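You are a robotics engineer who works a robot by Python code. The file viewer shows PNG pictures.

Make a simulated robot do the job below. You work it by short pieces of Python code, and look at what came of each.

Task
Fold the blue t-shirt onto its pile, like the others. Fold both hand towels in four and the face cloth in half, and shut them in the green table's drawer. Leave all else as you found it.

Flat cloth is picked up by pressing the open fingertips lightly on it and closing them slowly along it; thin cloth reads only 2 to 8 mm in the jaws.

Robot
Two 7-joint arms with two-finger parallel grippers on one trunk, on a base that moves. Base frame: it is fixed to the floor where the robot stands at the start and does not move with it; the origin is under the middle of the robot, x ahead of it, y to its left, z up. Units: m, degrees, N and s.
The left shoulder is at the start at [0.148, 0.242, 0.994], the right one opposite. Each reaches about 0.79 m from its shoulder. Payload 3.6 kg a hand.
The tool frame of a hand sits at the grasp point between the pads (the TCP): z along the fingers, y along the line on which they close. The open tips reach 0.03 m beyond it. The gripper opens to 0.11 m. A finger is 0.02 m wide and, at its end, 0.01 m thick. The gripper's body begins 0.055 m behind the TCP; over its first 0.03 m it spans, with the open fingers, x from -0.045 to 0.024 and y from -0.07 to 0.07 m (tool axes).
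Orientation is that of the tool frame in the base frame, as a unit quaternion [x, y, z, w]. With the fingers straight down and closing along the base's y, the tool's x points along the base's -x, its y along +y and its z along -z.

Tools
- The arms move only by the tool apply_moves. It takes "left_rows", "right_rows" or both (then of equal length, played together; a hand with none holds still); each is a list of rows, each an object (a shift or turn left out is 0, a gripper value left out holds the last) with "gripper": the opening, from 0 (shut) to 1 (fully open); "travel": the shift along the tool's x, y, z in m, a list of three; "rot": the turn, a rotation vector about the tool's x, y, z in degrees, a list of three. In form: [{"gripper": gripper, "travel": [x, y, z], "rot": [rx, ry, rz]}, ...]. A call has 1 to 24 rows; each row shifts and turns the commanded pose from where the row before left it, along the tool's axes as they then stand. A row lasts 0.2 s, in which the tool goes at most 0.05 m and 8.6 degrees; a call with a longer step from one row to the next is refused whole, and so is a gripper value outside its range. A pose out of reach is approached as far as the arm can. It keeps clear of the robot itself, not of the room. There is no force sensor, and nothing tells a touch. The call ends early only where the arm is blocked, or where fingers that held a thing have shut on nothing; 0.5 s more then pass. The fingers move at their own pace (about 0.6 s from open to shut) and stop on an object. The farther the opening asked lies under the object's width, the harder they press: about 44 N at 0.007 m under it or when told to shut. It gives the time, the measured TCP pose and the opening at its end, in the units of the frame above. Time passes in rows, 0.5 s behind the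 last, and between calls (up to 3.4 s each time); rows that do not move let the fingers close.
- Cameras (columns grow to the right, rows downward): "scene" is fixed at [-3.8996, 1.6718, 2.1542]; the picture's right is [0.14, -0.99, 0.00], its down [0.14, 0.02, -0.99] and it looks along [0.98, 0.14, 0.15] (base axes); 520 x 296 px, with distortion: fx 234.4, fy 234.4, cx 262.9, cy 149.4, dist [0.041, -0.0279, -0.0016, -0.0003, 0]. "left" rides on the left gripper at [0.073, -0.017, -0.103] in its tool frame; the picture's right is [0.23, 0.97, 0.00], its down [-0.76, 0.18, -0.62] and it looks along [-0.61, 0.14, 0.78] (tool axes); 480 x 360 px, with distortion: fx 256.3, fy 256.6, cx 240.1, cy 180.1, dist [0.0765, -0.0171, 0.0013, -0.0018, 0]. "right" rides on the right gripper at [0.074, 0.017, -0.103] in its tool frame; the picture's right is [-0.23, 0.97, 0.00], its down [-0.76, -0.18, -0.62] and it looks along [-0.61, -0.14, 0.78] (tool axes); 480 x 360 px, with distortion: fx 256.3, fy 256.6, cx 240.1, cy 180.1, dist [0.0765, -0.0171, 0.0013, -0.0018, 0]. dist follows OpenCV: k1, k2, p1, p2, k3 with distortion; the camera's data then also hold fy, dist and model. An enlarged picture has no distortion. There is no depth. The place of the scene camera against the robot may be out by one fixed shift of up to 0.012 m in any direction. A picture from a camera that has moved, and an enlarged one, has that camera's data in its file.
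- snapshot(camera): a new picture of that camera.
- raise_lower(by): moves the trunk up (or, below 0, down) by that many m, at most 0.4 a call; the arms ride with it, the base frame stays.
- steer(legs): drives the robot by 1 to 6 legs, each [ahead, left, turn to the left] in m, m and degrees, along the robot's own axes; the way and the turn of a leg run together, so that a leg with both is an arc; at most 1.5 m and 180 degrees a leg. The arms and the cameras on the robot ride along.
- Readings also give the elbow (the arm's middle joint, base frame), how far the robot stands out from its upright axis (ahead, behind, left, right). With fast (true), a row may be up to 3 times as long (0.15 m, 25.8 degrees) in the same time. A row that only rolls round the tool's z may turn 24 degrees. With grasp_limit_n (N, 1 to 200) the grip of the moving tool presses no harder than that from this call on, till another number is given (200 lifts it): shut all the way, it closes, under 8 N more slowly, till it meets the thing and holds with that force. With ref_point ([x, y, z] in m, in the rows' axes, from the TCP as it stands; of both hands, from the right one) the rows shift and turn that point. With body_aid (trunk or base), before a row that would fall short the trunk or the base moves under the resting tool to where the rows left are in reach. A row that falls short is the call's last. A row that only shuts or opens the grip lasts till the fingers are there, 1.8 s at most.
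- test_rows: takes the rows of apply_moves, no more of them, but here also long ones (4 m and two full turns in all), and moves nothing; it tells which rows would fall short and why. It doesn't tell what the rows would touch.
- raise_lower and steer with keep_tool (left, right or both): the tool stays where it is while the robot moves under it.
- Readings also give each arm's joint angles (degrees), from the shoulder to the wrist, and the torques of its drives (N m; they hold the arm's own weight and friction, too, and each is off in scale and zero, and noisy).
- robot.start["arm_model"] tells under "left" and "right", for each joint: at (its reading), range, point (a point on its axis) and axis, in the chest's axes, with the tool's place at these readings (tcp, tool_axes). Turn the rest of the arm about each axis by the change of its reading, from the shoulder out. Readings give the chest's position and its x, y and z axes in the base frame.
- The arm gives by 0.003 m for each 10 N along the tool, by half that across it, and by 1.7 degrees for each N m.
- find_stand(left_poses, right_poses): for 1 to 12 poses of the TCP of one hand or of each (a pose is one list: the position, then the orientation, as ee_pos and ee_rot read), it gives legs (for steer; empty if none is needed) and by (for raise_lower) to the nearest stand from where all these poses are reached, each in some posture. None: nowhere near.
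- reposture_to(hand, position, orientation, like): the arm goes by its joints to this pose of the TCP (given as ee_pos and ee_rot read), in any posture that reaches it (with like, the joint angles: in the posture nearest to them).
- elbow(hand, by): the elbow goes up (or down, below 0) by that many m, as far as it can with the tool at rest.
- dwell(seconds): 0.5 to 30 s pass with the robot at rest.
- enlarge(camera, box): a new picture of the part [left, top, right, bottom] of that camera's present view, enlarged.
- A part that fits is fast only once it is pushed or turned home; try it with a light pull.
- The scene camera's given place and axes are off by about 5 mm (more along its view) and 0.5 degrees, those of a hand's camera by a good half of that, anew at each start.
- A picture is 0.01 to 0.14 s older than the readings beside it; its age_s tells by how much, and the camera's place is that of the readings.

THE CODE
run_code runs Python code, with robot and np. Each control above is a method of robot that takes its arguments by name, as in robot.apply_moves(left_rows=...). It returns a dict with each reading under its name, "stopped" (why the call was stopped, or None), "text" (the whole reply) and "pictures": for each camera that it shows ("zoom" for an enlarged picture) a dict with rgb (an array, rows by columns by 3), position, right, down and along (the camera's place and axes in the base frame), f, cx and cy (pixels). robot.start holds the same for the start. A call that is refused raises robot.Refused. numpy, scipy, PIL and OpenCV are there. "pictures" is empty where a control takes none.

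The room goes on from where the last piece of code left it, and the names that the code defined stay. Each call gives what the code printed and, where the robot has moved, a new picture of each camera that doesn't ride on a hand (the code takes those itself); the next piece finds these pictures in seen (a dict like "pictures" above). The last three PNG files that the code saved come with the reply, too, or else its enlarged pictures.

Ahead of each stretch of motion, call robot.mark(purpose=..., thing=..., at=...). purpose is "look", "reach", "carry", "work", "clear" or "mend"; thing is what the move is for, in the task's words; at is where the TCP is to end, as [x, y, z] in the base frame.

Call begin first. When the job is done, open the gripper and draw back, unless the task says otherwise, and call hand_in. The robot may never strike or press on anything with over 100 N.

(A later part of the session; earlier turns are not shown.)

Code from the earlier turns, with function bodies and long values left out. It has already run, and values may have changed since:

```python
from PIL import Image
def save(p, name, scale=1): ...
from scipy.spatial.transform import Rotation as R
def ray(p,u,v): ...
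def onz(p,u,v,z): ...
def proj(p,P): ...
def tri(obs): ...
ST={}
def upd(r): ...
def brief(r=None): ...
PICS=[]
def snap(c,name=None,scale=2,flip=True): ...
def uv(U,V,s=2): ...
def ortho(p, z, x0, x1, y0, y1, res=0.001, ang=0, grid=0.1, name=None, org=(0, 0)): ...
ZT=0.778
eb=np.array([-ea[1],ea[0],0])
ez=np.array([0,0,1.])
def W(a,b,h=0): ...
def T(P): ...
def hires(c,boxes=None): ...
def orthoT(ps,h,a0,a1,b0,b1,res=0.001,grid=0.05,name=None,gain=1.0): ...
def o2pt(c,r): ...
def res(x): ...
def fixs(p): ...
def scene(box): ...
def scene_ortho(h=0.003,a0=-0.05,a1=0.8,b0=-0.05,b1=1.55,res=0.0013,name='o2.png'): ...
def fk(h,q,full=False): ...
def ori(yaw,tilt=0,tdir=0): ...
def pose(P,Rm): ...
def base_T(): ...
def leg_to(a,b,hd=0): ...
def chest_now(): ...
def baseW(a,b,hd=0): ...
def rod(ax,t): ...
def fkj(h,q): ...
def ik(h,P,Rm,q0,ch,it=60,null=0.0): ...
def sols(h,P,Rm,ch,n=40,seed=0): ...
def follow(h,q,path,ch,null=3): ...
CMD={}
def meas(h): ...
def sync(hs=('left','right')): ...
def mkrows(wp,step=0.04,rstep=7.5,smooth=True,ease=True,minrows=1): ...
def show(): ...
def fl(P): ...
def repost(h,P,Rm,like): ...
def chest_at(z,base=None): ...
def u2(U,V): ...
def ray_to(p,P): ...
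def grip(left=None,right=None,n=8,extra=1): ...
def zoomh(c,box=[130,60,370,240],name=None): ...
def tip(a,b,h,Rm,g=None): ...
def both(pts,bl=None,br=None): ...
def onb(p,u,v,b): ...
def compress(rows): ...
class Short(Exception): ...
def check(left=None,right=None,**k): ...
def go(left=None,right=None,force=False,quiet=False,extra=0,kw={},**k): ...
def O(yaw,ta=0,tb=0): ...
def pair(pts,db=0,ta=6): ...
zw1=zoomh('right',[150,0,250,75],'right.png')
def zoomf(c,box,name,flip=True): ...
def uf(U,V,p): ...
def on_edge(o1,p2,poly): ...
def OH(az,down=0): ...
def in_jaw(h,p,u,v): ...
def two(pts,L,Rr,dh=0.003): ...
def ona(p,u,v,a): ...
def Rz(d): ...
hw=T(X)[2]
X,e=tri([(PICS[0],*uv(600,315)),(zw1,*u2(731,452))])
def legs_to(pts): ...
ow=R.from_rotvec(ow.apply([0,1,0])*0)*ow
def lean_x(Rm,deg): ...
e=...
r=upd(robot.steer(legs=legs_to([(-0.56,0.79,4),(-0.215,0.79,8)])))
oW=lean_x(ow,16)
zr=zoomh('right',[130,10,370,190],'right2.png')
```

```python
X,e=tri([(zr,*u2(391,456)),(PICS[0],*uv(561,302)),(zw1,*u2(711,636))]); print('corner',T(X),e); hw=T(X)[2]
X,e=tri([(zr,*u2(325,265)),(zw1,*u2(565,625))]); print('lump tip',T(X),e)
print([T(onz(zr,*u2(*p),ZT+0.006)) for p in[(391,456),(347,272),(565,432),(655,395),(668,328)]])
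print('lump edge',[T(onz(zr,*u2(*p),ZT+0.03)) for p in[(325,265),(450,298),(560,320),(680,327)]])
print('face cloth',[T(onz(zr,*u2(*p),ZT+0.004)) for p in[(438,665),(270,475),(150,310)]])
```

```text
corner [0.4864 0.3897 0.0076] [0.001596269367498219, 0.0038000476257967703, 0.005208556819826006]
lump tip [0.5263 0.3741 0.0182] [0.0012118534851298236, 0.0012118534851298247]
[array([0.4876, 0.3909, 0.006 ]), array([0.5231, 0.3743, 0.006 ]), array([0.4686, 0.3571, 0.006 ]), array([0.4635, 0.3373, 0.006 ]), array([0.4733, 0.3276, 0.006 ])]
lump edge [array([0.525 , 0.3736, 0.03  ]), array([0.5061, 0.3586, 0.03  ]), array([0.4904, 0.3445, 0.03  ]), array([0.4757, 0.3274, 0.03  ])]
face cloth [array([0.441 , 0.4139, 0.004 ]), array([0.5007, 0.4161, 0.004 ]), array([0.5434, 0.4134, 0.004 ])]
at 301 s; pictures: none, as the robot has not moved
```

```python
oW2=R.from_rotvec(np.cross(-ez,eb)*np.radians(-2))*oW
go(right=[tip(0.492,0.374,0.04,oW2,0.365),tip(0.496,0.3725,0.018,oW2),tip(0.496,0.3725,0.001,oW2)],step=0.02)
zr=zoomh('right',[130,40,370,220],'right2.png')
```

```text
left: T=[0.1636 1.1248 0.3203] cmd-meas=[ 0.7008 -0.8994  0.2   ] mm, rot err 0.0 w=0.0539 q=[104.3, 61.0, -72.3, 119.8, -130.2, 133.3, 100.5] tq=[14.22, -1.2, 6.72, -2.02]
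 right: T=[0.4879 0.3771 0.0337] cmd-meas=[ 0.584  -0.1334 -4.0017] mm, rot err 0.4 w=0.0386 q=[79.1, 38.4, -85.5, 31.9, -121.0, 68.3, 12.0] tq=[12.14, 3.18, 4.52, 0.57]
 t 302.8 base [-0.2152  0.79    8.1   ] chest 1.1718
at 303 s; pictures: scene, right2.png
```

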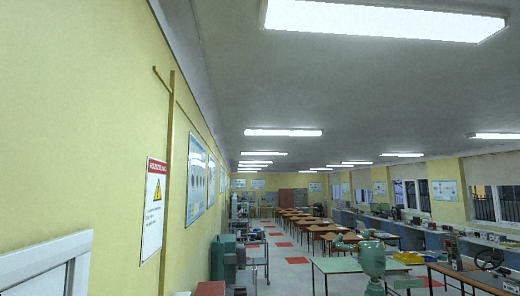

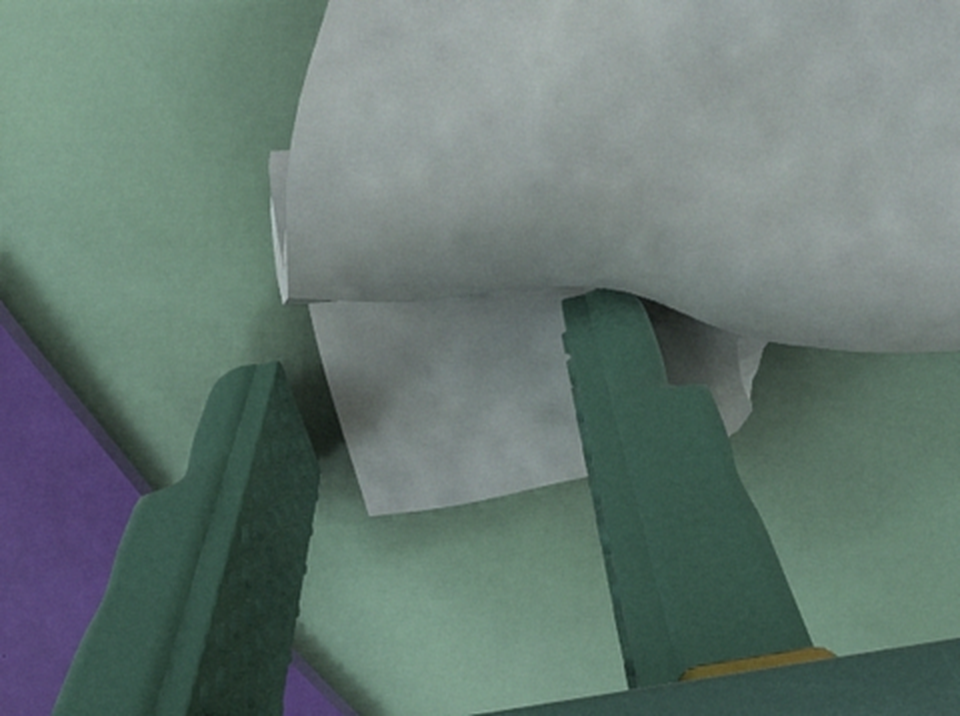

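```python
go(right=[(CMD['right'][0]+ez*0.001,None,0)],minrows=8,ease=False,extra=2)
zr=zoomh('right',[130,40,370,220],'right2.png')
```

```text
left: T=[0.1636 1.1246 0.3204] cmd-meas=[ 0.7498 -0.7055  0.1   ] mm, rot err 0.0 w=0.0539 q=[104.4, 61.0, -72.2, 119.8, -130.2, 133.4, 100.5] tq=[14.68, -0.91, 6.78, -1.94]
 right: T=[0.4883 0.3765 0.034 ] cmd-meas=[ 0.2219  0.474  -3.3017] mm, rot err 0.7 w=0.0054 q=[79.2, 38.6, -85.7, 32.3, -121.2, 68.2, 12.1] tq=[12.24, 1.45, 4.8, 0.84]
 t 310.1 base [-0.2152  0.79    8.1   ] chest 1.1717
at 310 s; pictures: scene, right2.png
```

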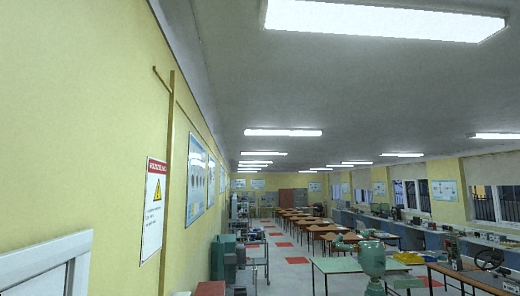

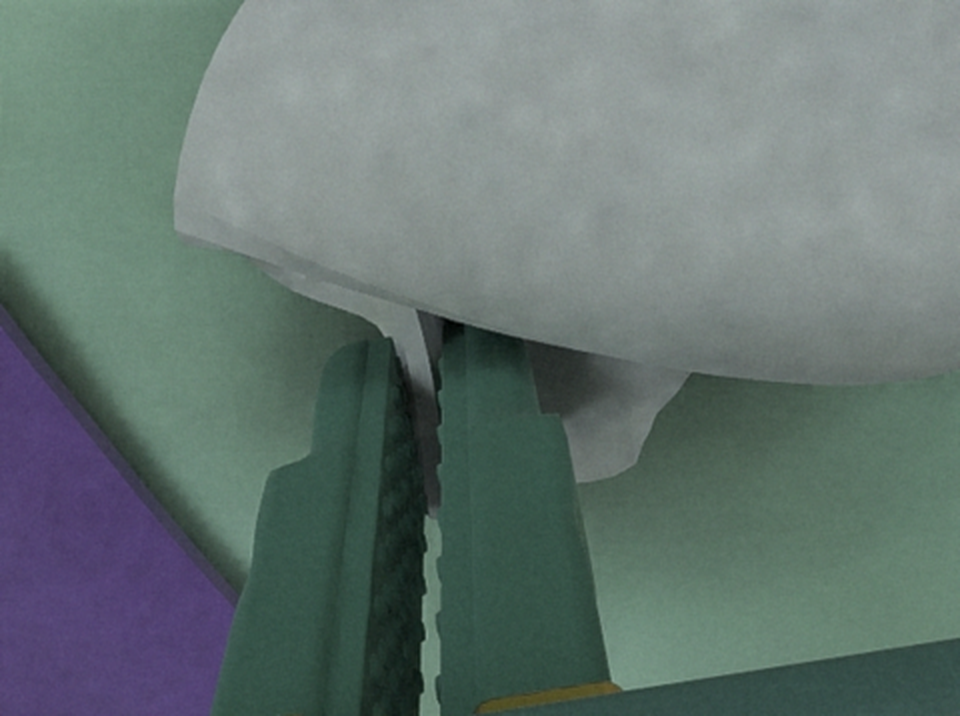

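```python
robot.mark(purpose='carry',thing='white hand towel',at=fl(W(0.33,0.28,0.73)))
go(right=[tip(0.485,0.36,0.08,oW),tip(0.43,0.30,0.22,lean_x(ow,22)),tip(0.34,0.27,0.34,lean_x(ow,28))],step=0.035)
pr=snap('right',flip=False)
r=upd(robot.raise_lower(by=0.36)); print(r['stopped']); sync(); show()
pr=snap('right','right2.png',flip=False)
ps=scene([350,222,430,280]); save(ps,'z.png',2)
```

```text
left: T=[0.1646 1.1245 0.32  ] cmd-meas=[-0.2441 -0.5571  0.5   ] mm, rot err 0.0 w=0.0539 q=[104.4, 61.0, -72.2, 119.8, -130.2, 133.4, 100.5] tq=[15.3, -1.19, 7.03, -1.83]
 right: T=[0.3271 0.2764 0.3666] cmd-meas=[ 0.1367 -0.4535 -0.1116] mm, rot err 0.1 w=0.0051 q=[117.8, 85.6, -83.1, 93.8, -142.9, 114.6, -0.4] tq=[7.28, -4.24, 8.95, 0.1]
 t 313.2 base [-0.2152  0.79    8.1   ] chest 1.1716
pic 64 right [0.792  0.1602 1.2694]
None
 left: T=[0.164  1.124  0.6796] cmd-meas=[0. 0. 0.] mm, rot err 0.0 w=0.0539 q=[97.0, 55.0, -77.1, 107.1, -131.7, 129.9, 95.5] tq=[18.23, -0.92, 7.34, -1.61]
 right: T=[0.3271 0.2761 0.7257] cmd-meas=[0. 0. 0.] mm, rot err 0.0 w=0.0051 q=[91.5, 75.1, -64.7, 82.0, -149.1, 114.6, -3.2] tq=[10.85, 0.47, 8.9, 1.0]
 t 319.0 base [-0.2152  0.79    8.1   ] chest 1.5309
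pic 65 right [0.7912 0.1603 1.629 ]
at 320 s; pictures: scene, right.png, right2.png, z.png
```

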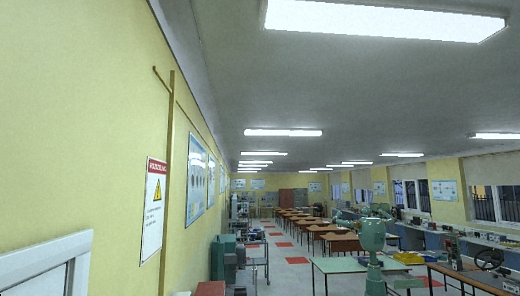

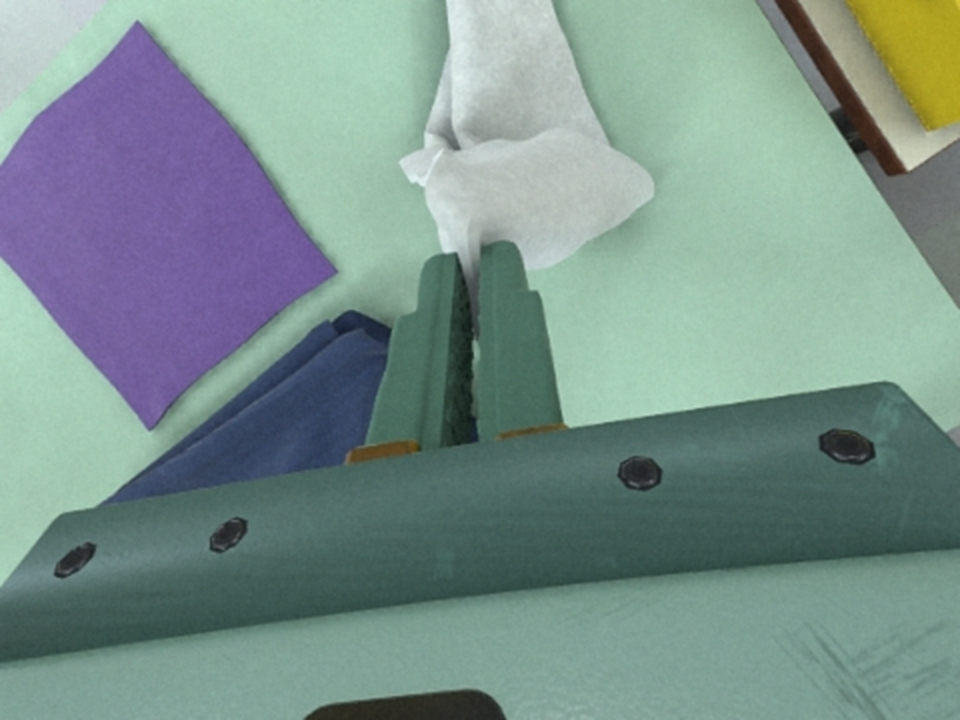

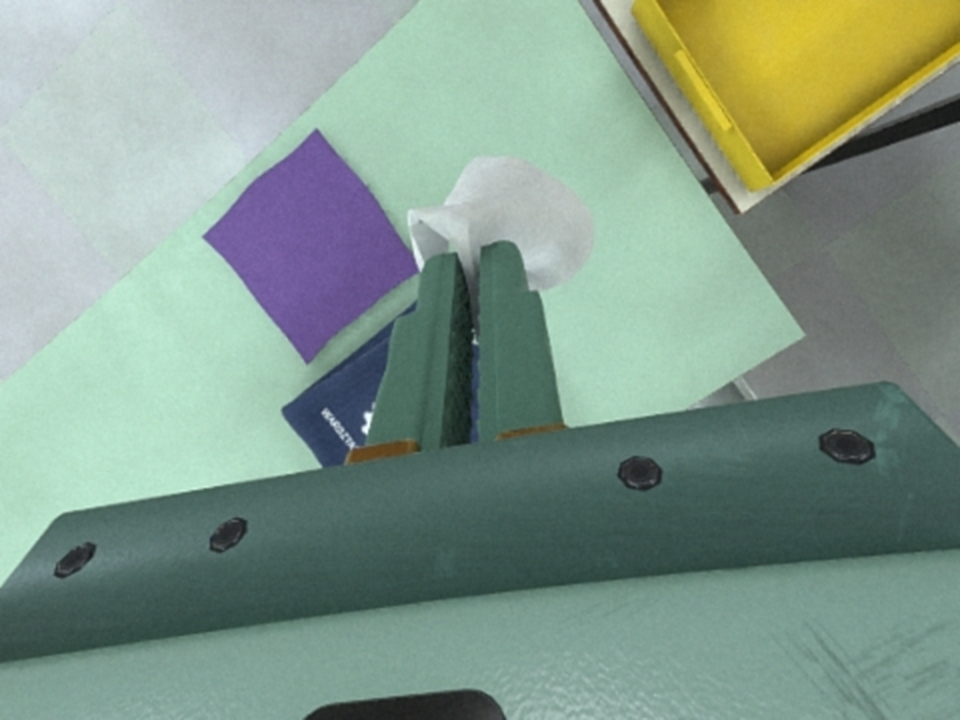

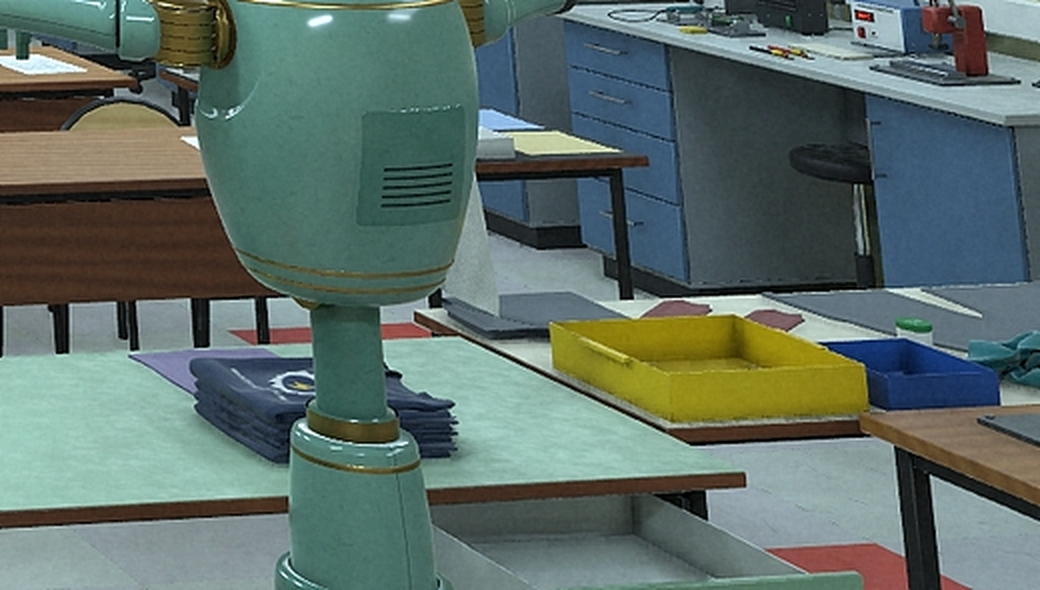

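```python
print('bottom',onb(ps,*u2(497,317),0.24),onb(ps,*u2(497,317),0.27))
robot.mark(purpose='carry',thing='white hand towel',at=fl(W(0.10,1.17,0.86)))
r=upd(robot.steer(legs=[leg_to(-0.32,1.10,0)])); print(r['stopped']); sync(); show()
robot.mark(purpose='reach',thing='white hand towel',at=fl(W(0.10,1.25,0.42)))
wp=dict(left=[tip(0.11,1.44,0.55,O(-93,0,-22),0.6),tip(0.12,1.44,0.43,O(-95,0,-50),0.6)],right=[tip(0.11,0.90,0.78,O(150,15)),tip(0.09,1.17,0.83,O(150,10))])
go(**wp,step=0.04)
```

```text
bottom [0.2589 0.24   0.1772] [0.2124 0.27   0.1909]
None
 left: T=[0.101  1.3756 0.6804] cmd-meas=[0. 0. 0.] mm, rot err 0.0 w=0.0539 q=[97.0, 54.9, -77.1, 107.0, -131.7, 129.9, 95.4] tq=[17.83, -1.42, 6.89, -1.76]
 right: T=[0.1447 0.513  0.7258] cmd-meas=[0. 0. 0.] mm, rot err 0.0 w=0.0051 q=[91.7, 75.0, -64.8, 81.8, -149.1, 114.8, -3.5] tq=[10.41, -0.57, 9.03, 1.05]
 t 322.6 base [-0.3239  1.0976  0.3   ] chest 1.5309
 left: T=[0.1189 1.4633 0.4492] cmd-meas=[ 1.0978 -0.3631  0.0836] mm, rot err 0.1 w=0.0669 q=[51.3, 60.6, -64.1, 67.5, -79.4, 92.4, 48.4] tq=[16.62, 5.64, 6.69, 1.18]
 right: T=[0.0825 1.1718 0.859 ] cmd-meas=[ 2.3261 -1.774   0.5442] mm, rot err 0.4 w=0.0051 q=[123.1, -7.6, -77.4, 57.6, -130.4, 141.7, 45.4] tq=[12.78, 4.59, 7.45, -1.78]
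 t 326.8 base [-0.3238  1.0974  0.3   ] chest 1.5311
at 327 s; pictures: scene
```

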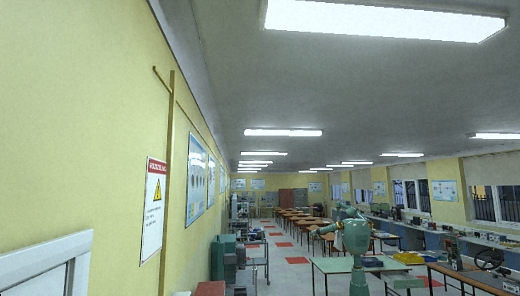

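```python
zl=zoomf('left',[110,30,370,225],'left2.png')
ps=scene([325,222,375,262]); save(ps,'z.png',2)
zr=zoomh('right',[140,0,380,180],'right2.png')
```

```text
at 328 s; pictures: left2.png, z.png, right2.png
```

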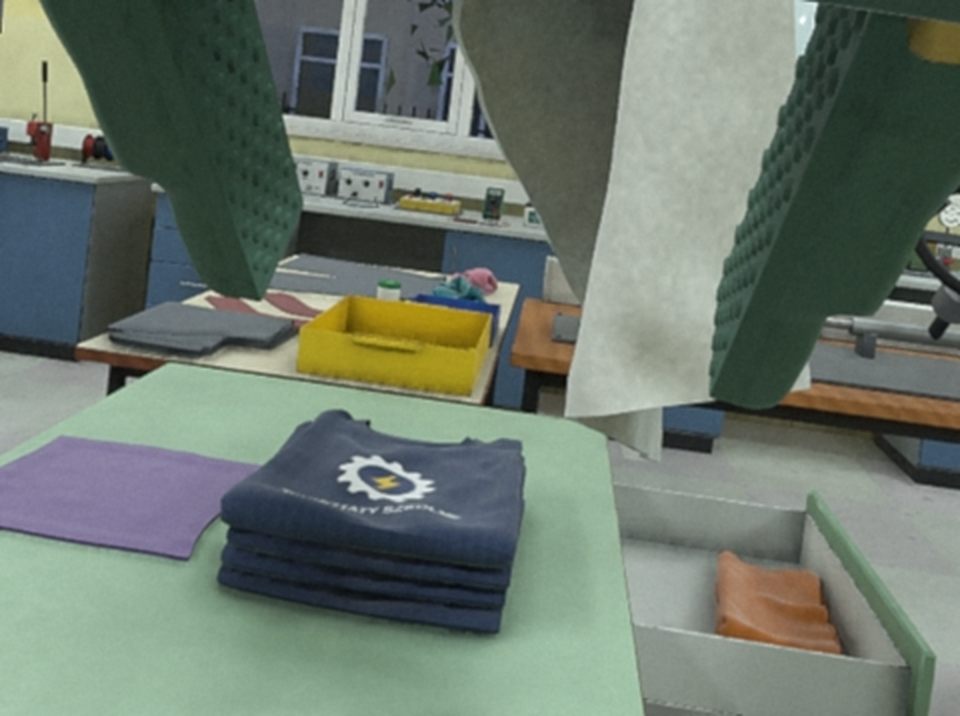

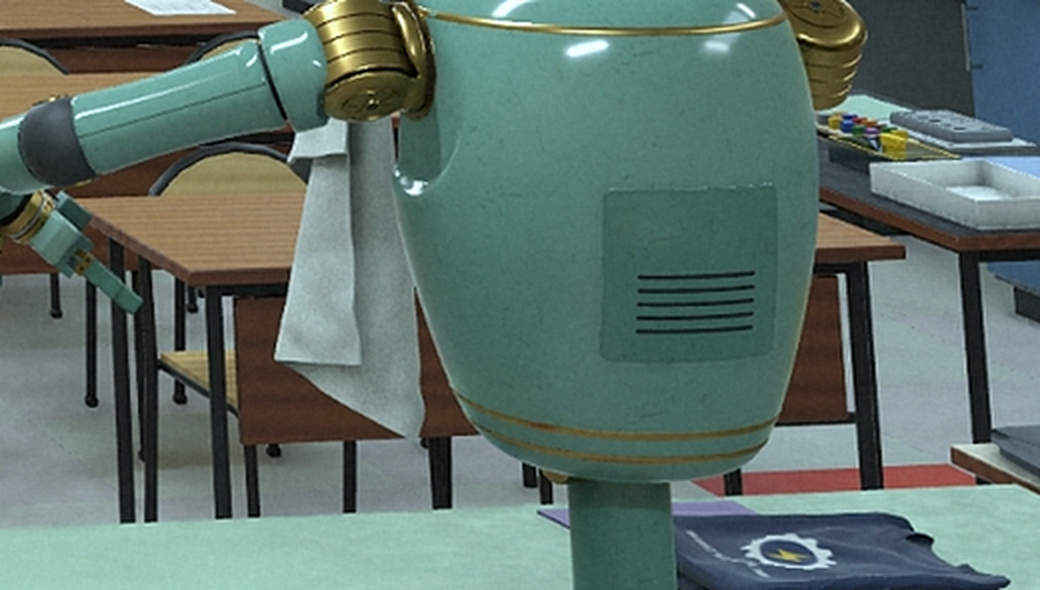

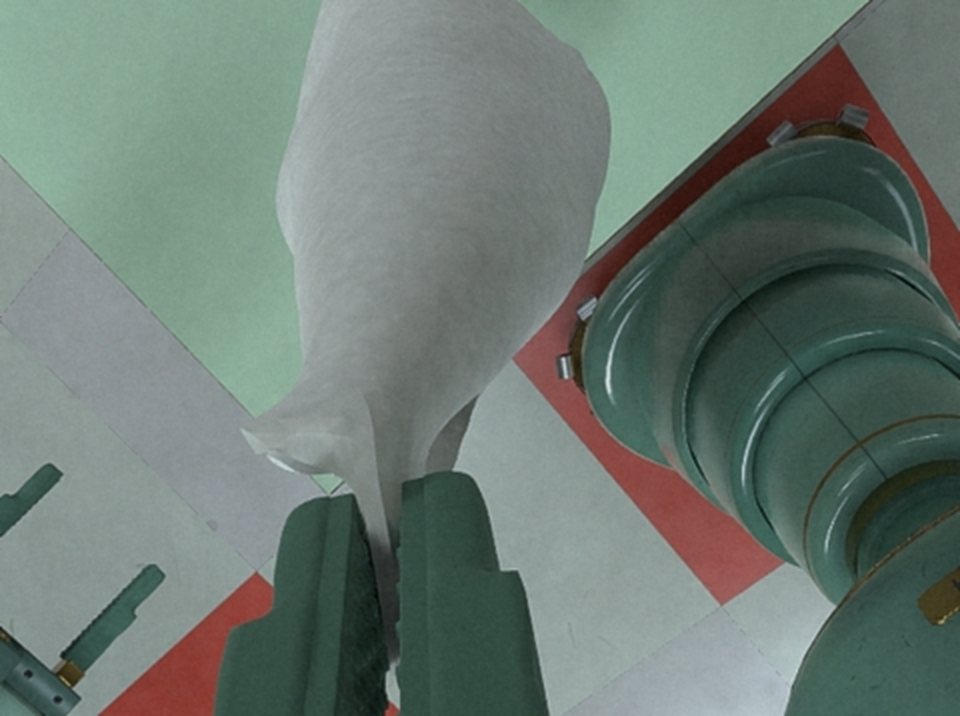

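```python
for nm,a_,b_ in[('C2',(810,390),(361,366)),('fold',(566,416),(275,358)),('diag',(660,459),(418,440))]:
    X,e=tri([(zl,*uf(*a_,zl)),(ps,*u2(*b_))]); print(nm,T(X),e)
print('C1',onb(ps,*u2(345,150),1.2))
ps2=scene([337,232,357,252]); save(ps2,'z.png',2)
```

```text
C2 [0.0085 1.2241 0.3776] [0.0006898087788658397, 0.0006898087788658017]
fold [0.0986 1.2847 0.3693] [0.0037287688033727276, 0.003728768803373143]
diag [0.0471 1.1421 0.3024] [0.01647681756069437, 0.016476817560694353]
C1 [0.0762 1.2    0.5918]
at 332 s; pictures: z.png
```

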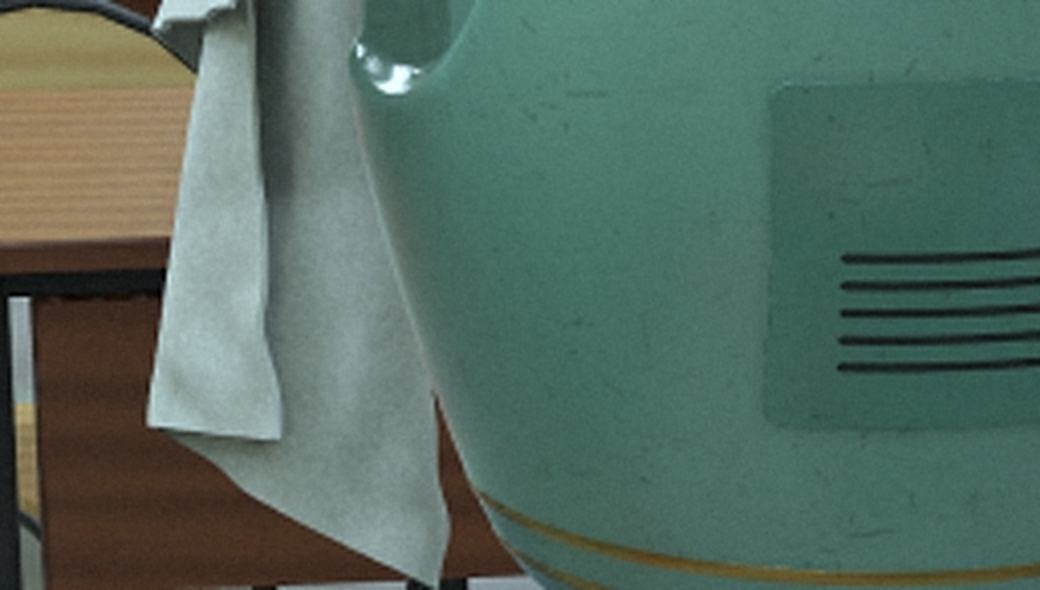

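```python
wp=dict(right=[tip(0.06,1.15,0.83,O(100,10)),tip(0.03,1.14,0.83,O(45,10))],left=[tip(0.10,1.40,0.41,OH(95,22),0.5),tip(0.075,1.31,0.395,OH(103,5),0.5)])
print(check(**wp,rstep=5,step=0.025))
go(**wp,rstep=5,step=0.025)
```

```text
every row is in reach
 left: T=[0.0671 1.3403 0.3975] cmd-meas=[ 1.1444 -1.1639  0.1147] mm, rot err 0.2 w=0.0549 q=[19.4, 52.7, -49.3, 77.3, -42.1, 71.3, 40.8] tq=[11.91, 6.54, 5.36, 4.17]
 right: T=[0.0223 1.1421 0.8587] cmd-meas=[ 2.5356 -2.1383  0.8442] mm, rot err 0.4 w=0.0051 q=[120.8, 0.7, -70.1, 79.2, -132.7, 148.3, 160.5] tq=[11.57, 3.73, 7.7, -2.12]
 t 339.8 base [-0.3238  1.0974  0.3   ] chest 1.5314
at 340 s; pictures: scene
```

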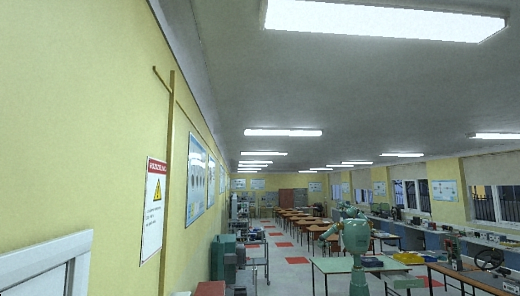

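```python
zl=zoomf('left',[90,0,390,225],'left2.png')
ps=scene([332,232,362,253]); save(ps,'z.png',2)
```

```text
at 341 s; pictures: left2.png, z.png
```

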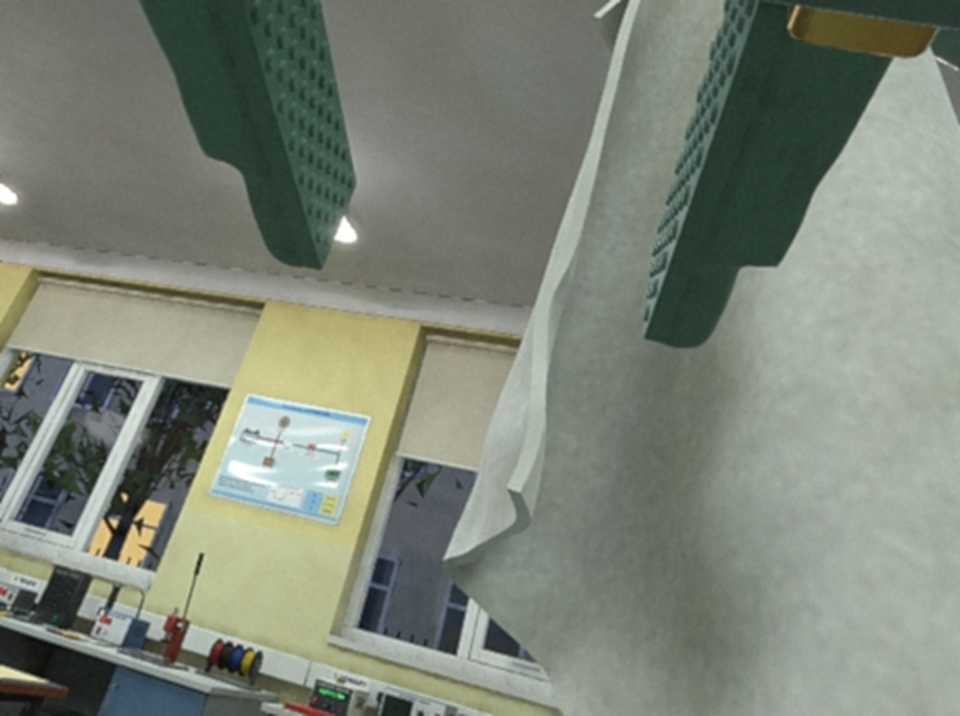

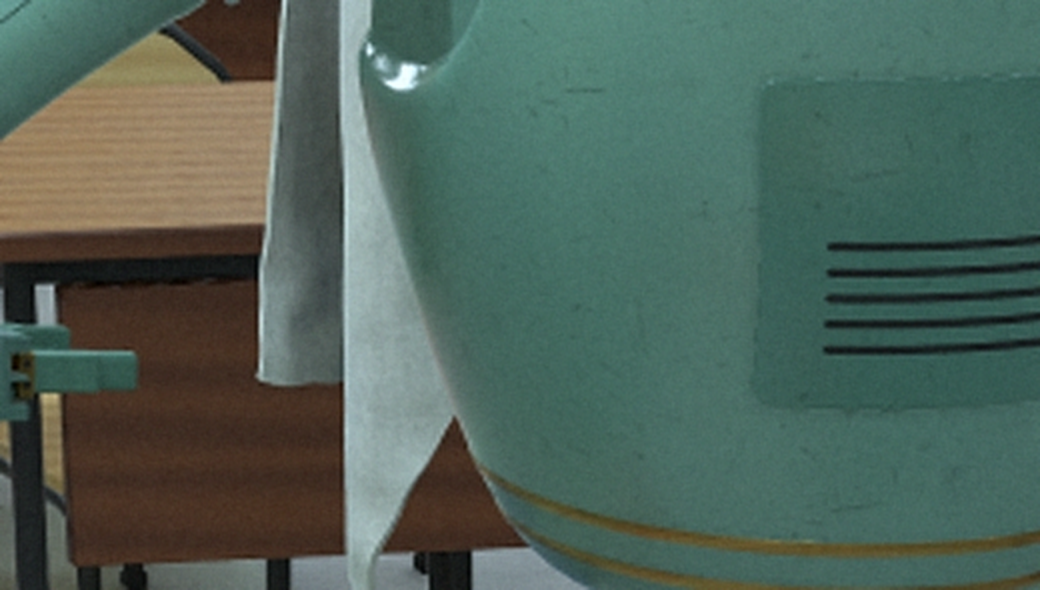

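```python
X,e=tri([(zl,*uf(515,490,zl)),(ps,*u2(258,378))]); print('corner',T(X),e); C2=T(X)
for px in[(524,520),(490,540),(448,560)]: print('bottom edge',on_edge((zl,*uf(*px,zl)),ps,[(258,378),(275,384),(340,381),(420,378)]))
for px in[(538,430),(545,330)]: print('long edge',on_edge((zl,*uf(*px,zl)),ps,[(258,378),(263,270),(278,100)]))
zl=zoomf('left',[90,0,390,225],'left2.png')
ps=scene([332,232,362,253]); save(ps,'z.png',2)
```

```text
corner [0.0834 1.2163 0.3796] [0.000227827297197031, 0.00022782729719729374]
bottom edge (array([0.0834, 1.2009, 0.3758]), 2.3083536284523214e-05)
bottom edge (array([0.0976, 1.1793, 0.3722]), 1.6709096327597381e-06)
bottom edge (array([0.1169, 1.1544, 0.3673]), 8.94169173508446e-06)
long edge (array([0.0804, 1.216 , 0.396 ]), 0.00031968643178169245)
long edge (array([0.0856, 1.2102, 0.4273]), 0.00019320045645767372)
at 345 s; pictures: left2.png, z.png
```

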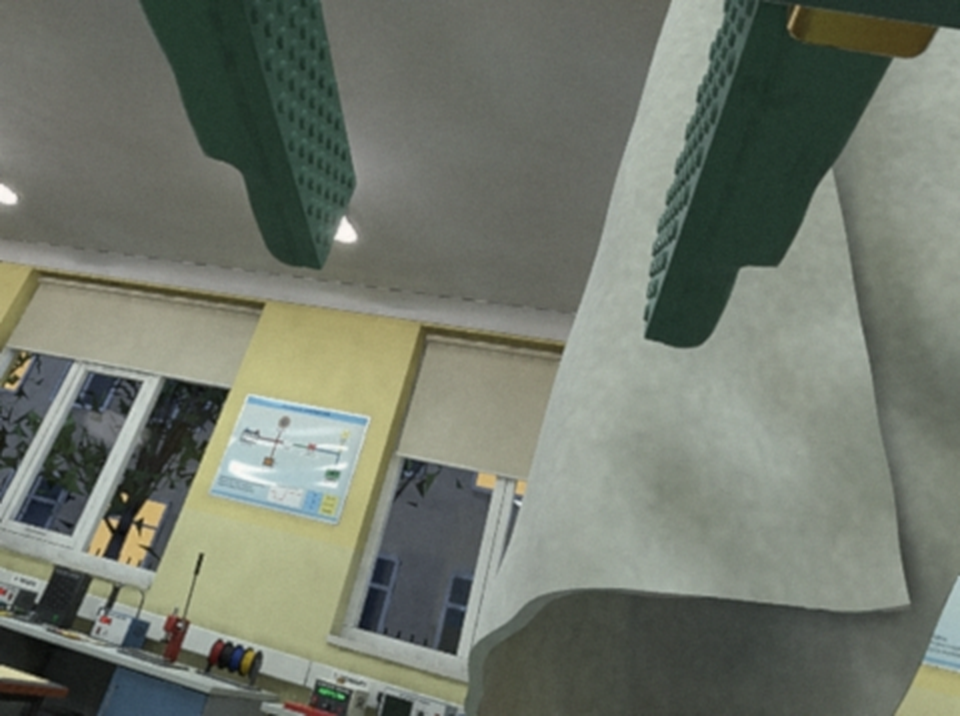

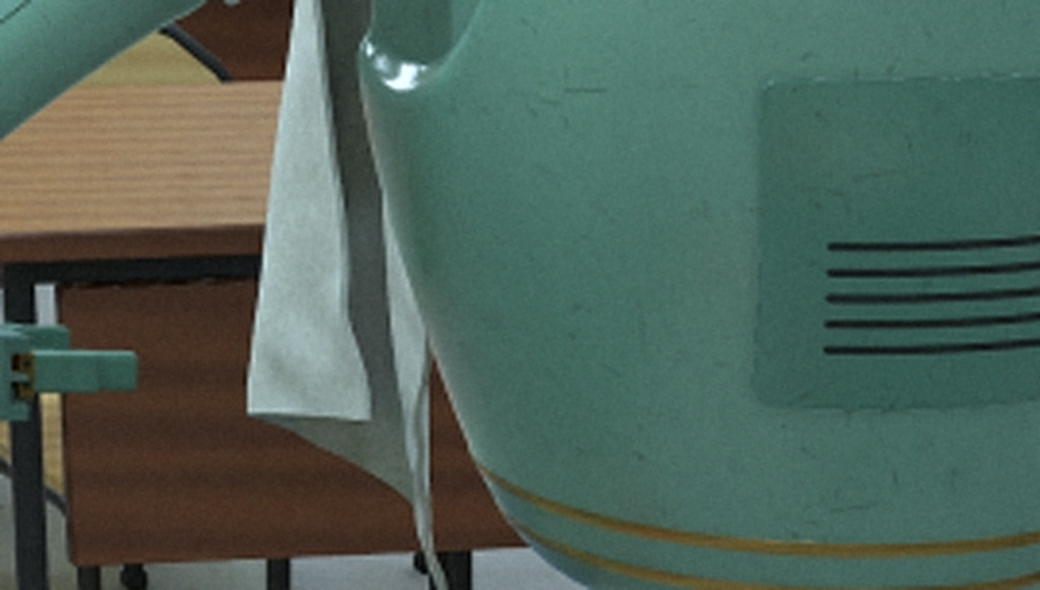

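```python
def series(n,dt,box=[332,232,362,253]):
    ims=[]
    for i in range(n):
        p=scene(box); ims.append(p['rgb'][:,40:330])
        if i<n-1: upd(robot.dwell(seconds=dt))
    rows=[np.hstack(ims[i:i+4]) for i in range(0,n,4)]
    Image.fromarray(np.vstack(rows)).save('z.png')
series(8,0.7)
print(ST['time'])
```

```text
353.6
at 354 s; pictures: scene, z.png
```

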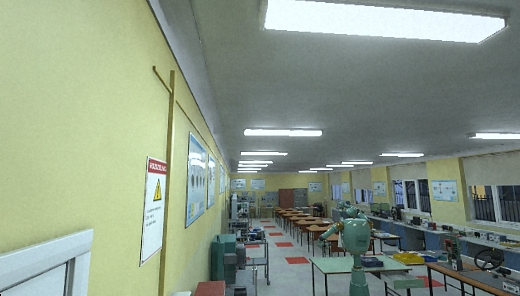

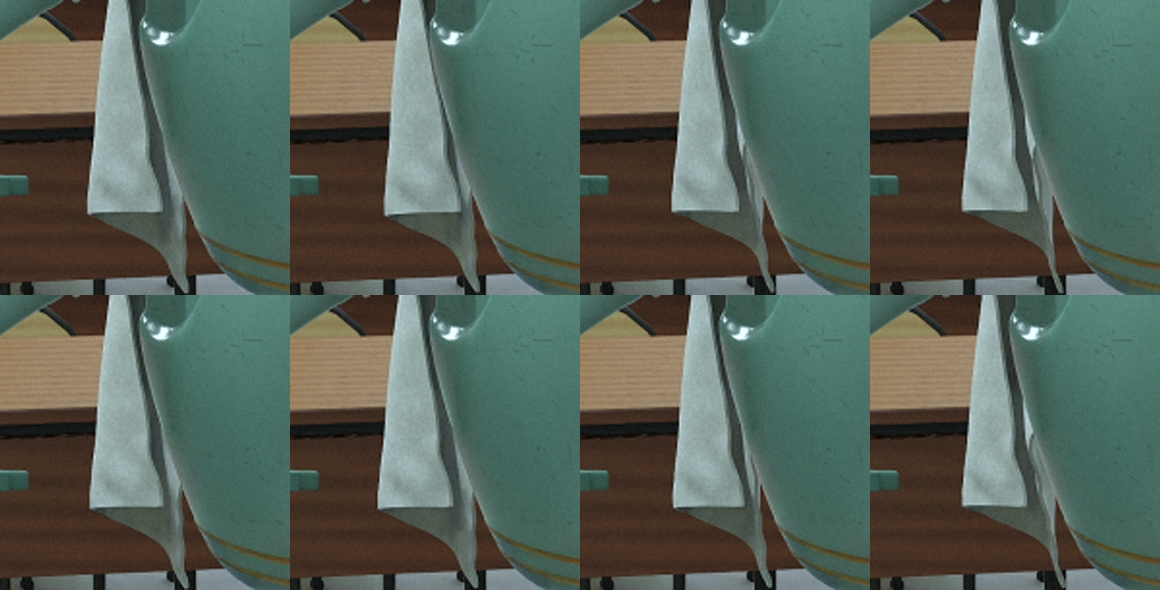

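```python
show()
p=snap('left','l.png',flip=True)
scene([320,180,380,270])
import inspect
```

```text
left: T=[0.0672 1.3405 0.3974] cmd-meas=[ 1.0954 -1.3578  0.2147] mm, rot err 0.2 w=0.0549 q=[19.4, 52.7, -49.3, 77.3, -42.1, 71.4, 40.8] tq=[11.92, 6.86, 5.64, 3.77]
 right: T=[0.0226 1.1422 0.8587] cmd-meas=[ 2.2202 -2.1617  0.8442] mm, rot err 0.4 w=0.0051 q=[120.8, 0.7, -70.1, 79.2, -132.7, 148.2, 160.3] tq=[11.84, 3.61, 7.99, -2.22]
 t 353.6 base [-0.3238  1.0974  0.3   ] chest 1.5314
pic 66 left [0.1993 1.2382 1.1119]
at 354 s; pictures: l.png
```

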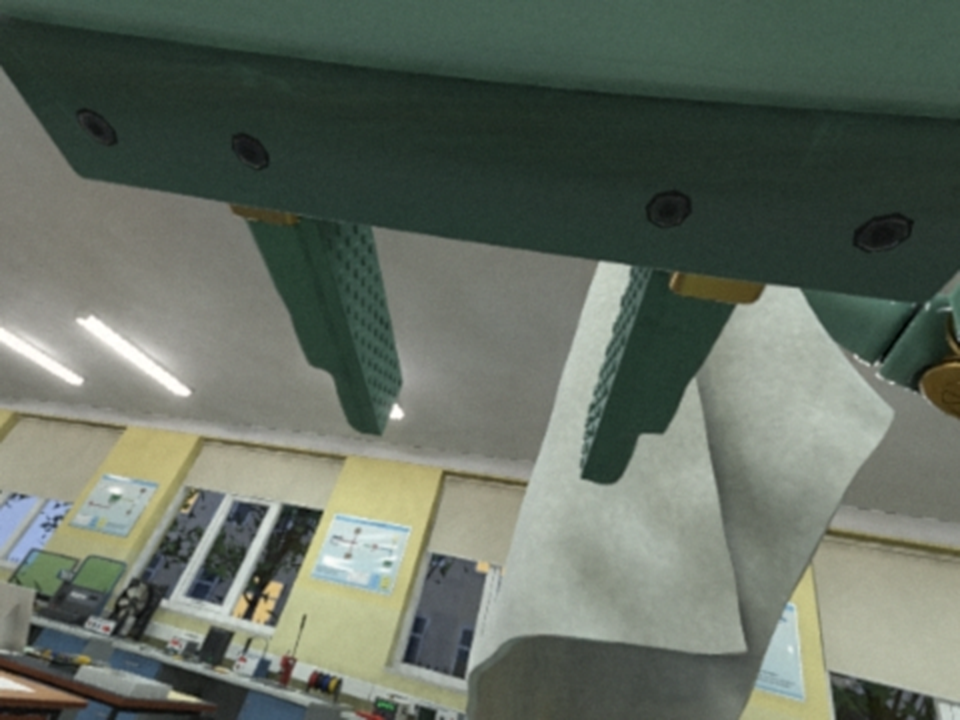

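```python
ps=scene([315,190,375,270]); print(type(ps), ps['rgb'].shape if isinstance(ps,dict) else None)
save(ps,'s.png',2)
pr=snap('right','r.png')
pl=PICS[-2] if isinstance(PICS,list) else None
print(type(p))
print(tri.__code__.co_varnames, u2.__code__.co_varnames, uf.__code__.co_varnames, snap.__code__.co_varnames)
```

```text
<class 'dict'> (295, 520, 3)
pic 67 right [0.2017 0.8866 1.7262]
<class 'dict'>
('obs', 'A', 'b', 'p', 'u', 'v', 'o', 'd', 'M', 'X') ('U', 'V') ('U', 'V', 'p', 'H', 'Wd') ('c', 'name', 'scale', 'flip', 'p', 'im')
at 354 s; pictures: s.png, r.png
```

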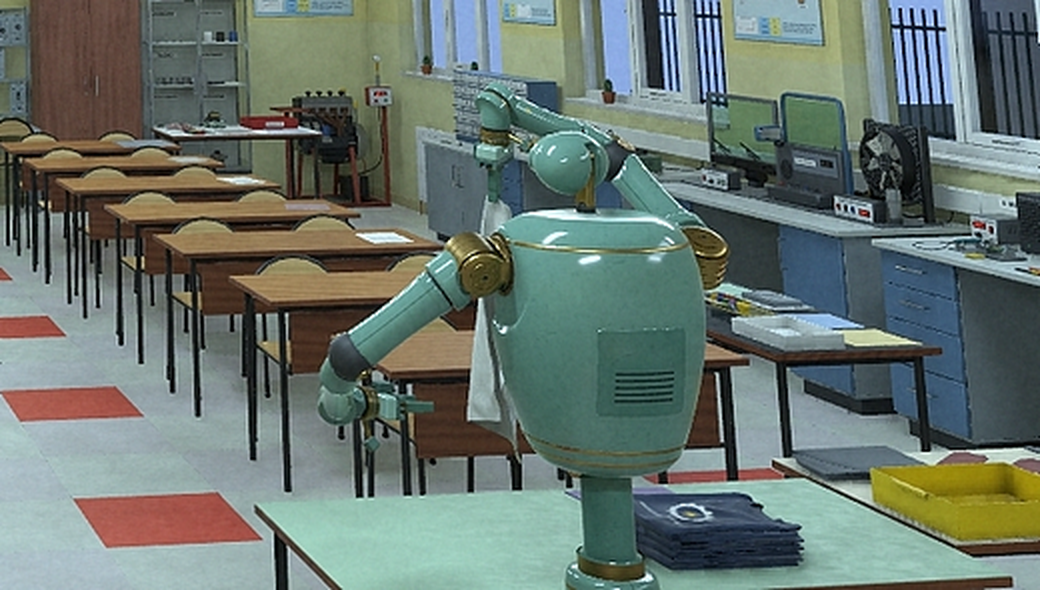

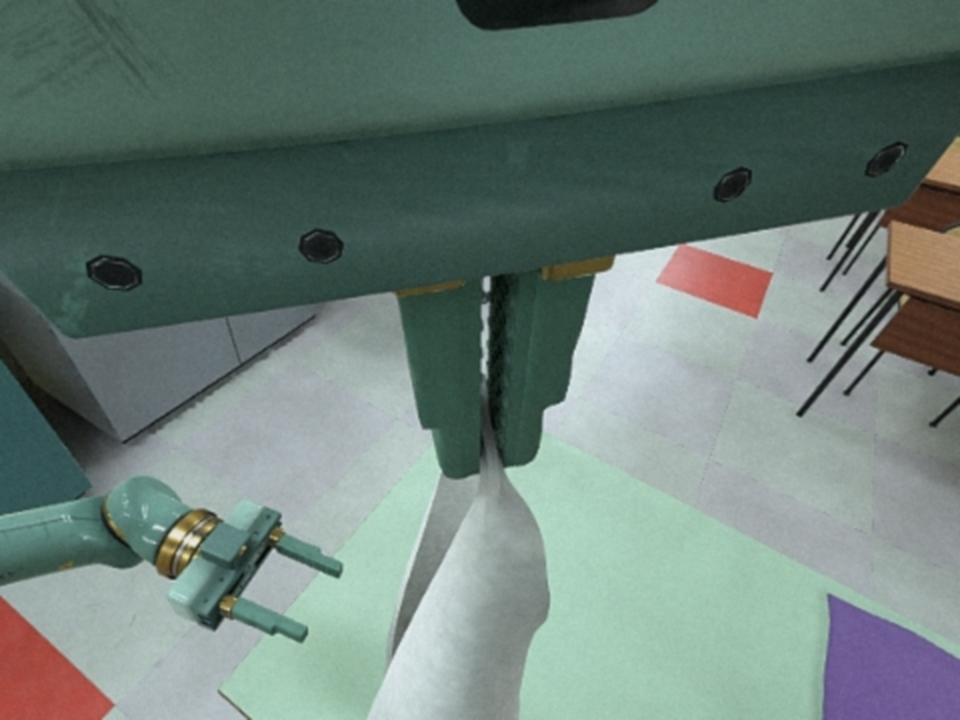

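```python
ps=scene([334,228,358,255]); save(ps,'s.png',2); print(ps['rgb'].shape)
pz=zoomf('left',[0,0,280,240],'lz.png'); print(pz['rgb'].shape)
pl=snap('left','l.png',flip=True)
```

```text
(295, 520, 3)
(358, 480, 3)
pic 68 left [0.1993 1.2382 1.1119]
at 354 s; pictures: s.png, lz.png, l.png
```

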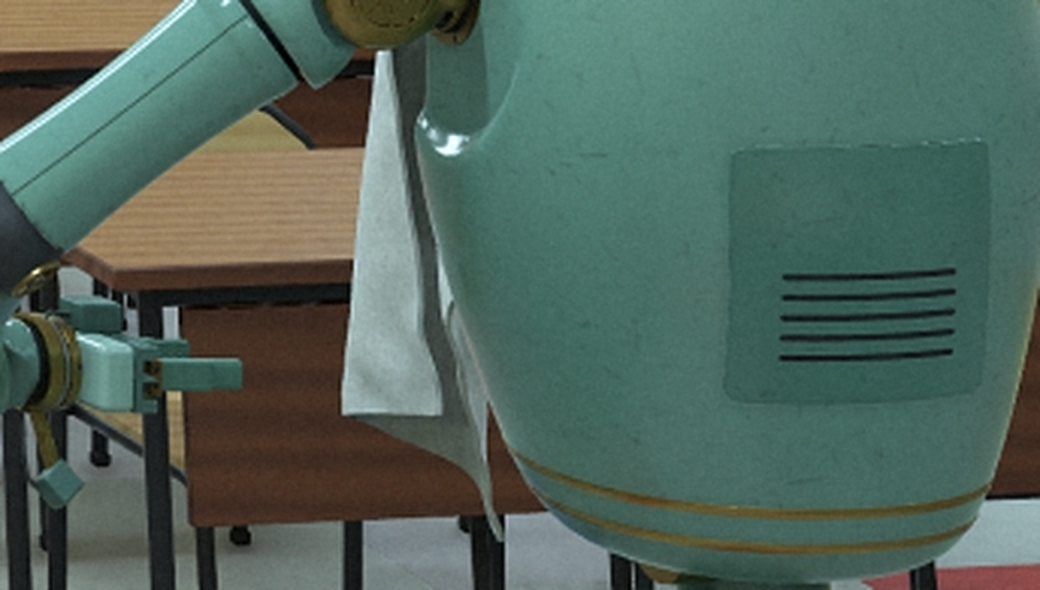

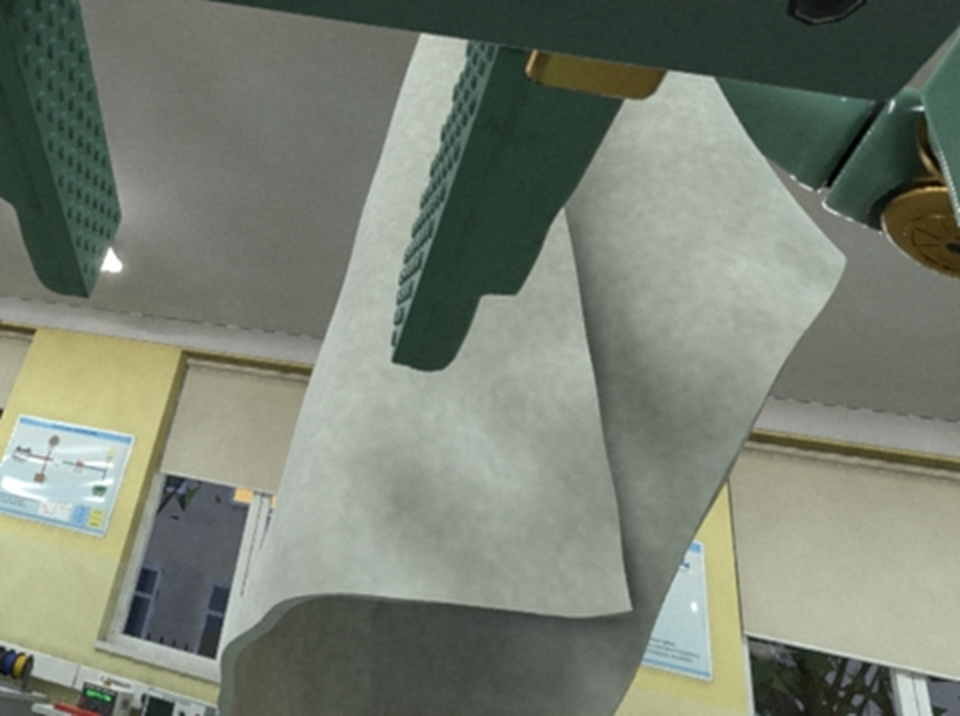

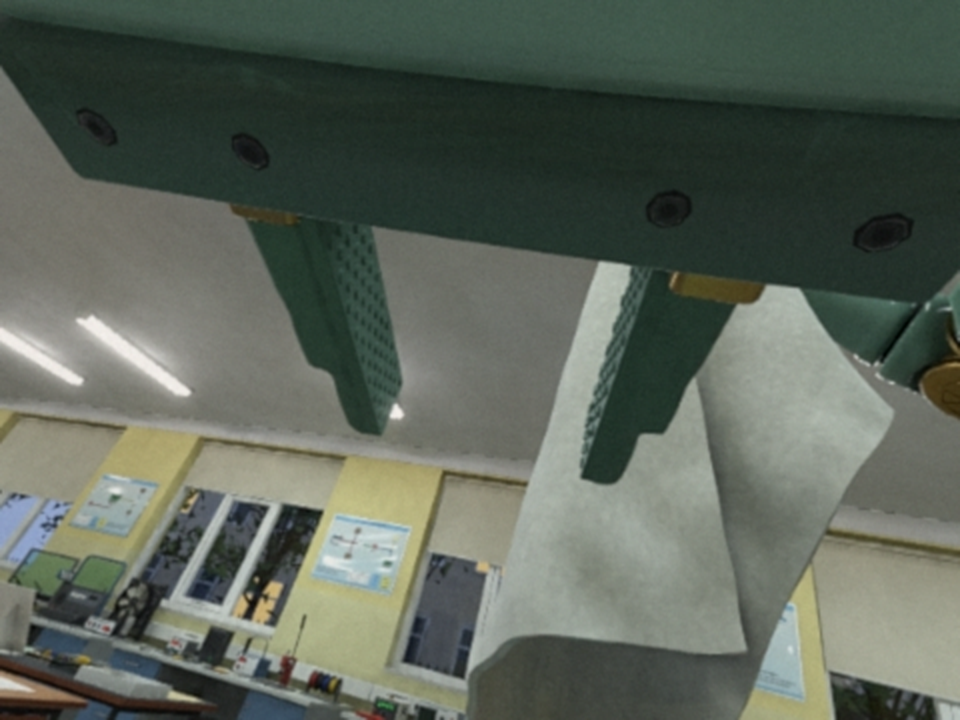

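```python
def rayp(p,u,v):
    return None
C2=tri([(ps,*u2(441,415)),(pz,*uf(632,611,pz))])
print(C2)
try: print(T(C2[0]))
except Exception as e: print(e, T(C2))
# short-edge corner
for h in (0.5,0.53,0.56,0.59): print(h,T(onz(pz,*uf(846,259,pz),h+ZT)) )
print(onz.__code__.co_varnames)
```

```text
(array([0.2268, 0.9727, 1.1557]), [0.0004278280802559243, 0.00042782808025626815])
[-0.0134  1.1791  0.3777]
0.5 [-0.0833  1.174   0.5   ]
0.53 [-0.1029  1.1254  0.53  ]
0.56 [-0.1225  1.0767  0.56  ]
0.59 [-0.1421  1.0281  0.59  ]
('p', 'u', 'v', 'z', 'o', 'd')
at 354 s; pictures: none, as the robot has not moved
```

```python
for (U,V) in [(632,611),(560,617),(480,604),(400,597),(330,595),(280,603),(230,650)]:
    print((U,V),[T(onz(pz,*uf(U,V,pz),h+ZT)).round(3)[:2] for h in (0.372,0.378)])
for (U,V) in [(441,415),(400,414),(343,413)]:
    print((U,V),[T(ona(ps,*u2(U,V),a)).round(3) for a in (-0.013,0.03,0.06)])
print(ST['left'] if 'left' in ST else ST.keys())
```

```text
(632, 611) [array([-0.008,  1.215]), array([-0.013,  1.18 ])]
(560, 617) [array([0.006, 1.184]), array([0.002, 1.143])]
(480, 604) [array([0.027, 1.177]), array([0.027, 1.135])]
(400, 597) [array([0.051, 1.156]), array([0.055, 1.11 ])]
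(330, 595) [array([0.079, 1.123]), array([0.088, 1.072])]
(280, 603) [array([0.111, 1.059]), array([0.125, 0.998])]
(230, 650) [array([0.276, 0.518]), array([0.315, 0.372])]
(441, 415) [array([-0.195,  1.438, -0.401]), array([-0.158,  1.408, -0.412]), array([-0.133,  1.388, -0.42 ])]
(400, 414) [array([-0.188,  1.468, -0.399]), array([-0.151,  1.439, -0.41 ]), array([-0.125,  1.419, -0.418])]
(343, 413) [array([-0.177,  1.51 , -0.397]), array([-0.14 ,  1.482, -0.408]), array([-0.114,  1.462, -0.416])]
dict_keys(['stopped', 'text', 'time', 'left_ee_pos', 'left_ee_rot', 'left_grip_width', 'left_joint angles', 'left_joint torques', 'left_elbow', 'right_ee_pos', 'right_ee_rot', 'right_grip_width', 'right_joint angles', 'right_joint torques', 'right_elbow', 'trunk travel left (down, up)', 'robot x, y, heading', 'stands out', 'chest position', 'chest axes', "left joints allow a turn about the tool's z of", "right joints allow a turn about the tool's z of", 'left hand out of reach, approached as far as the arm can'])
at 354 s; pictures: none, as the robot has not moved
```

```python
for (U,V) in [(441,415),(400,414),(343,413)]:
    print((U,V),[np.round(ona(ps,*u2(U,V),a),3) for a in (-0.013,0.03,0.06)])
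# triangulate hem points: for each left pixel find scene pixel on the hem with least residual
hem_s=[(441-i*2,415-(i*2)*2/98) for i in range(50)]
for (U,V) in [(560,617),(480,604),(400,597),(330,595),(280,603),(240,640)]:
    best=min(((tri([(ps,*u2(*s)),(pz,*uf(U,V,pz))]),s) for s in hem_s),key=lambda x:x[0][1][0])
    print((U,V),best[1],T(best[0][0]).round(3),round(best[0][1][0],4))
print(ST["right joints allow a turn about the tool's z of"],ST["left joints allow a turn about the tool's z of"],ST['stands out'])
```

```text
(441, 415) [array([-0.013,  1.179,  0.377]), array([0.03 , 1.16 , 0.366]), array([0.06 , 1.146, 0.358])]
(400, 414) [array([-0.013,  1.21 ,  0.379]), array([0.03 , 1.191, 0.368]), array([0.06 , 1.178, 0.36 ])]
(343, 413) [array([-0.013,  1.254,  0.381]), array([0.03 , 1.236, 0.37 ]), array([0.06 , 1.223, 0.362])]
(560, 617) (431, 414.7959183673469) [0.005 1.178 0.373] 0.0
(480, 604) (393, 414.0204081632653) [0.026 1.198 0.369] 0.0
(400, 597) (367, 413.48979591836735) [0.046 1.21  0.365] 0.0
(330, 595) (351, 413.16326530612247) [0.063 1.215 0.361] 0.0
(280, 603) (353, 413.2040816326531) [0.078 1.207 0.357] 0.0001
(240, 640) (405, 414.265306122449) [0.1   1.157 0.349] 0.0
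[20.0, -340.0] [220.0, -170.0] [0.43, 0.31, 0.55, 0.3]
at 354 s; pictures: none, as the robot has not moved
```

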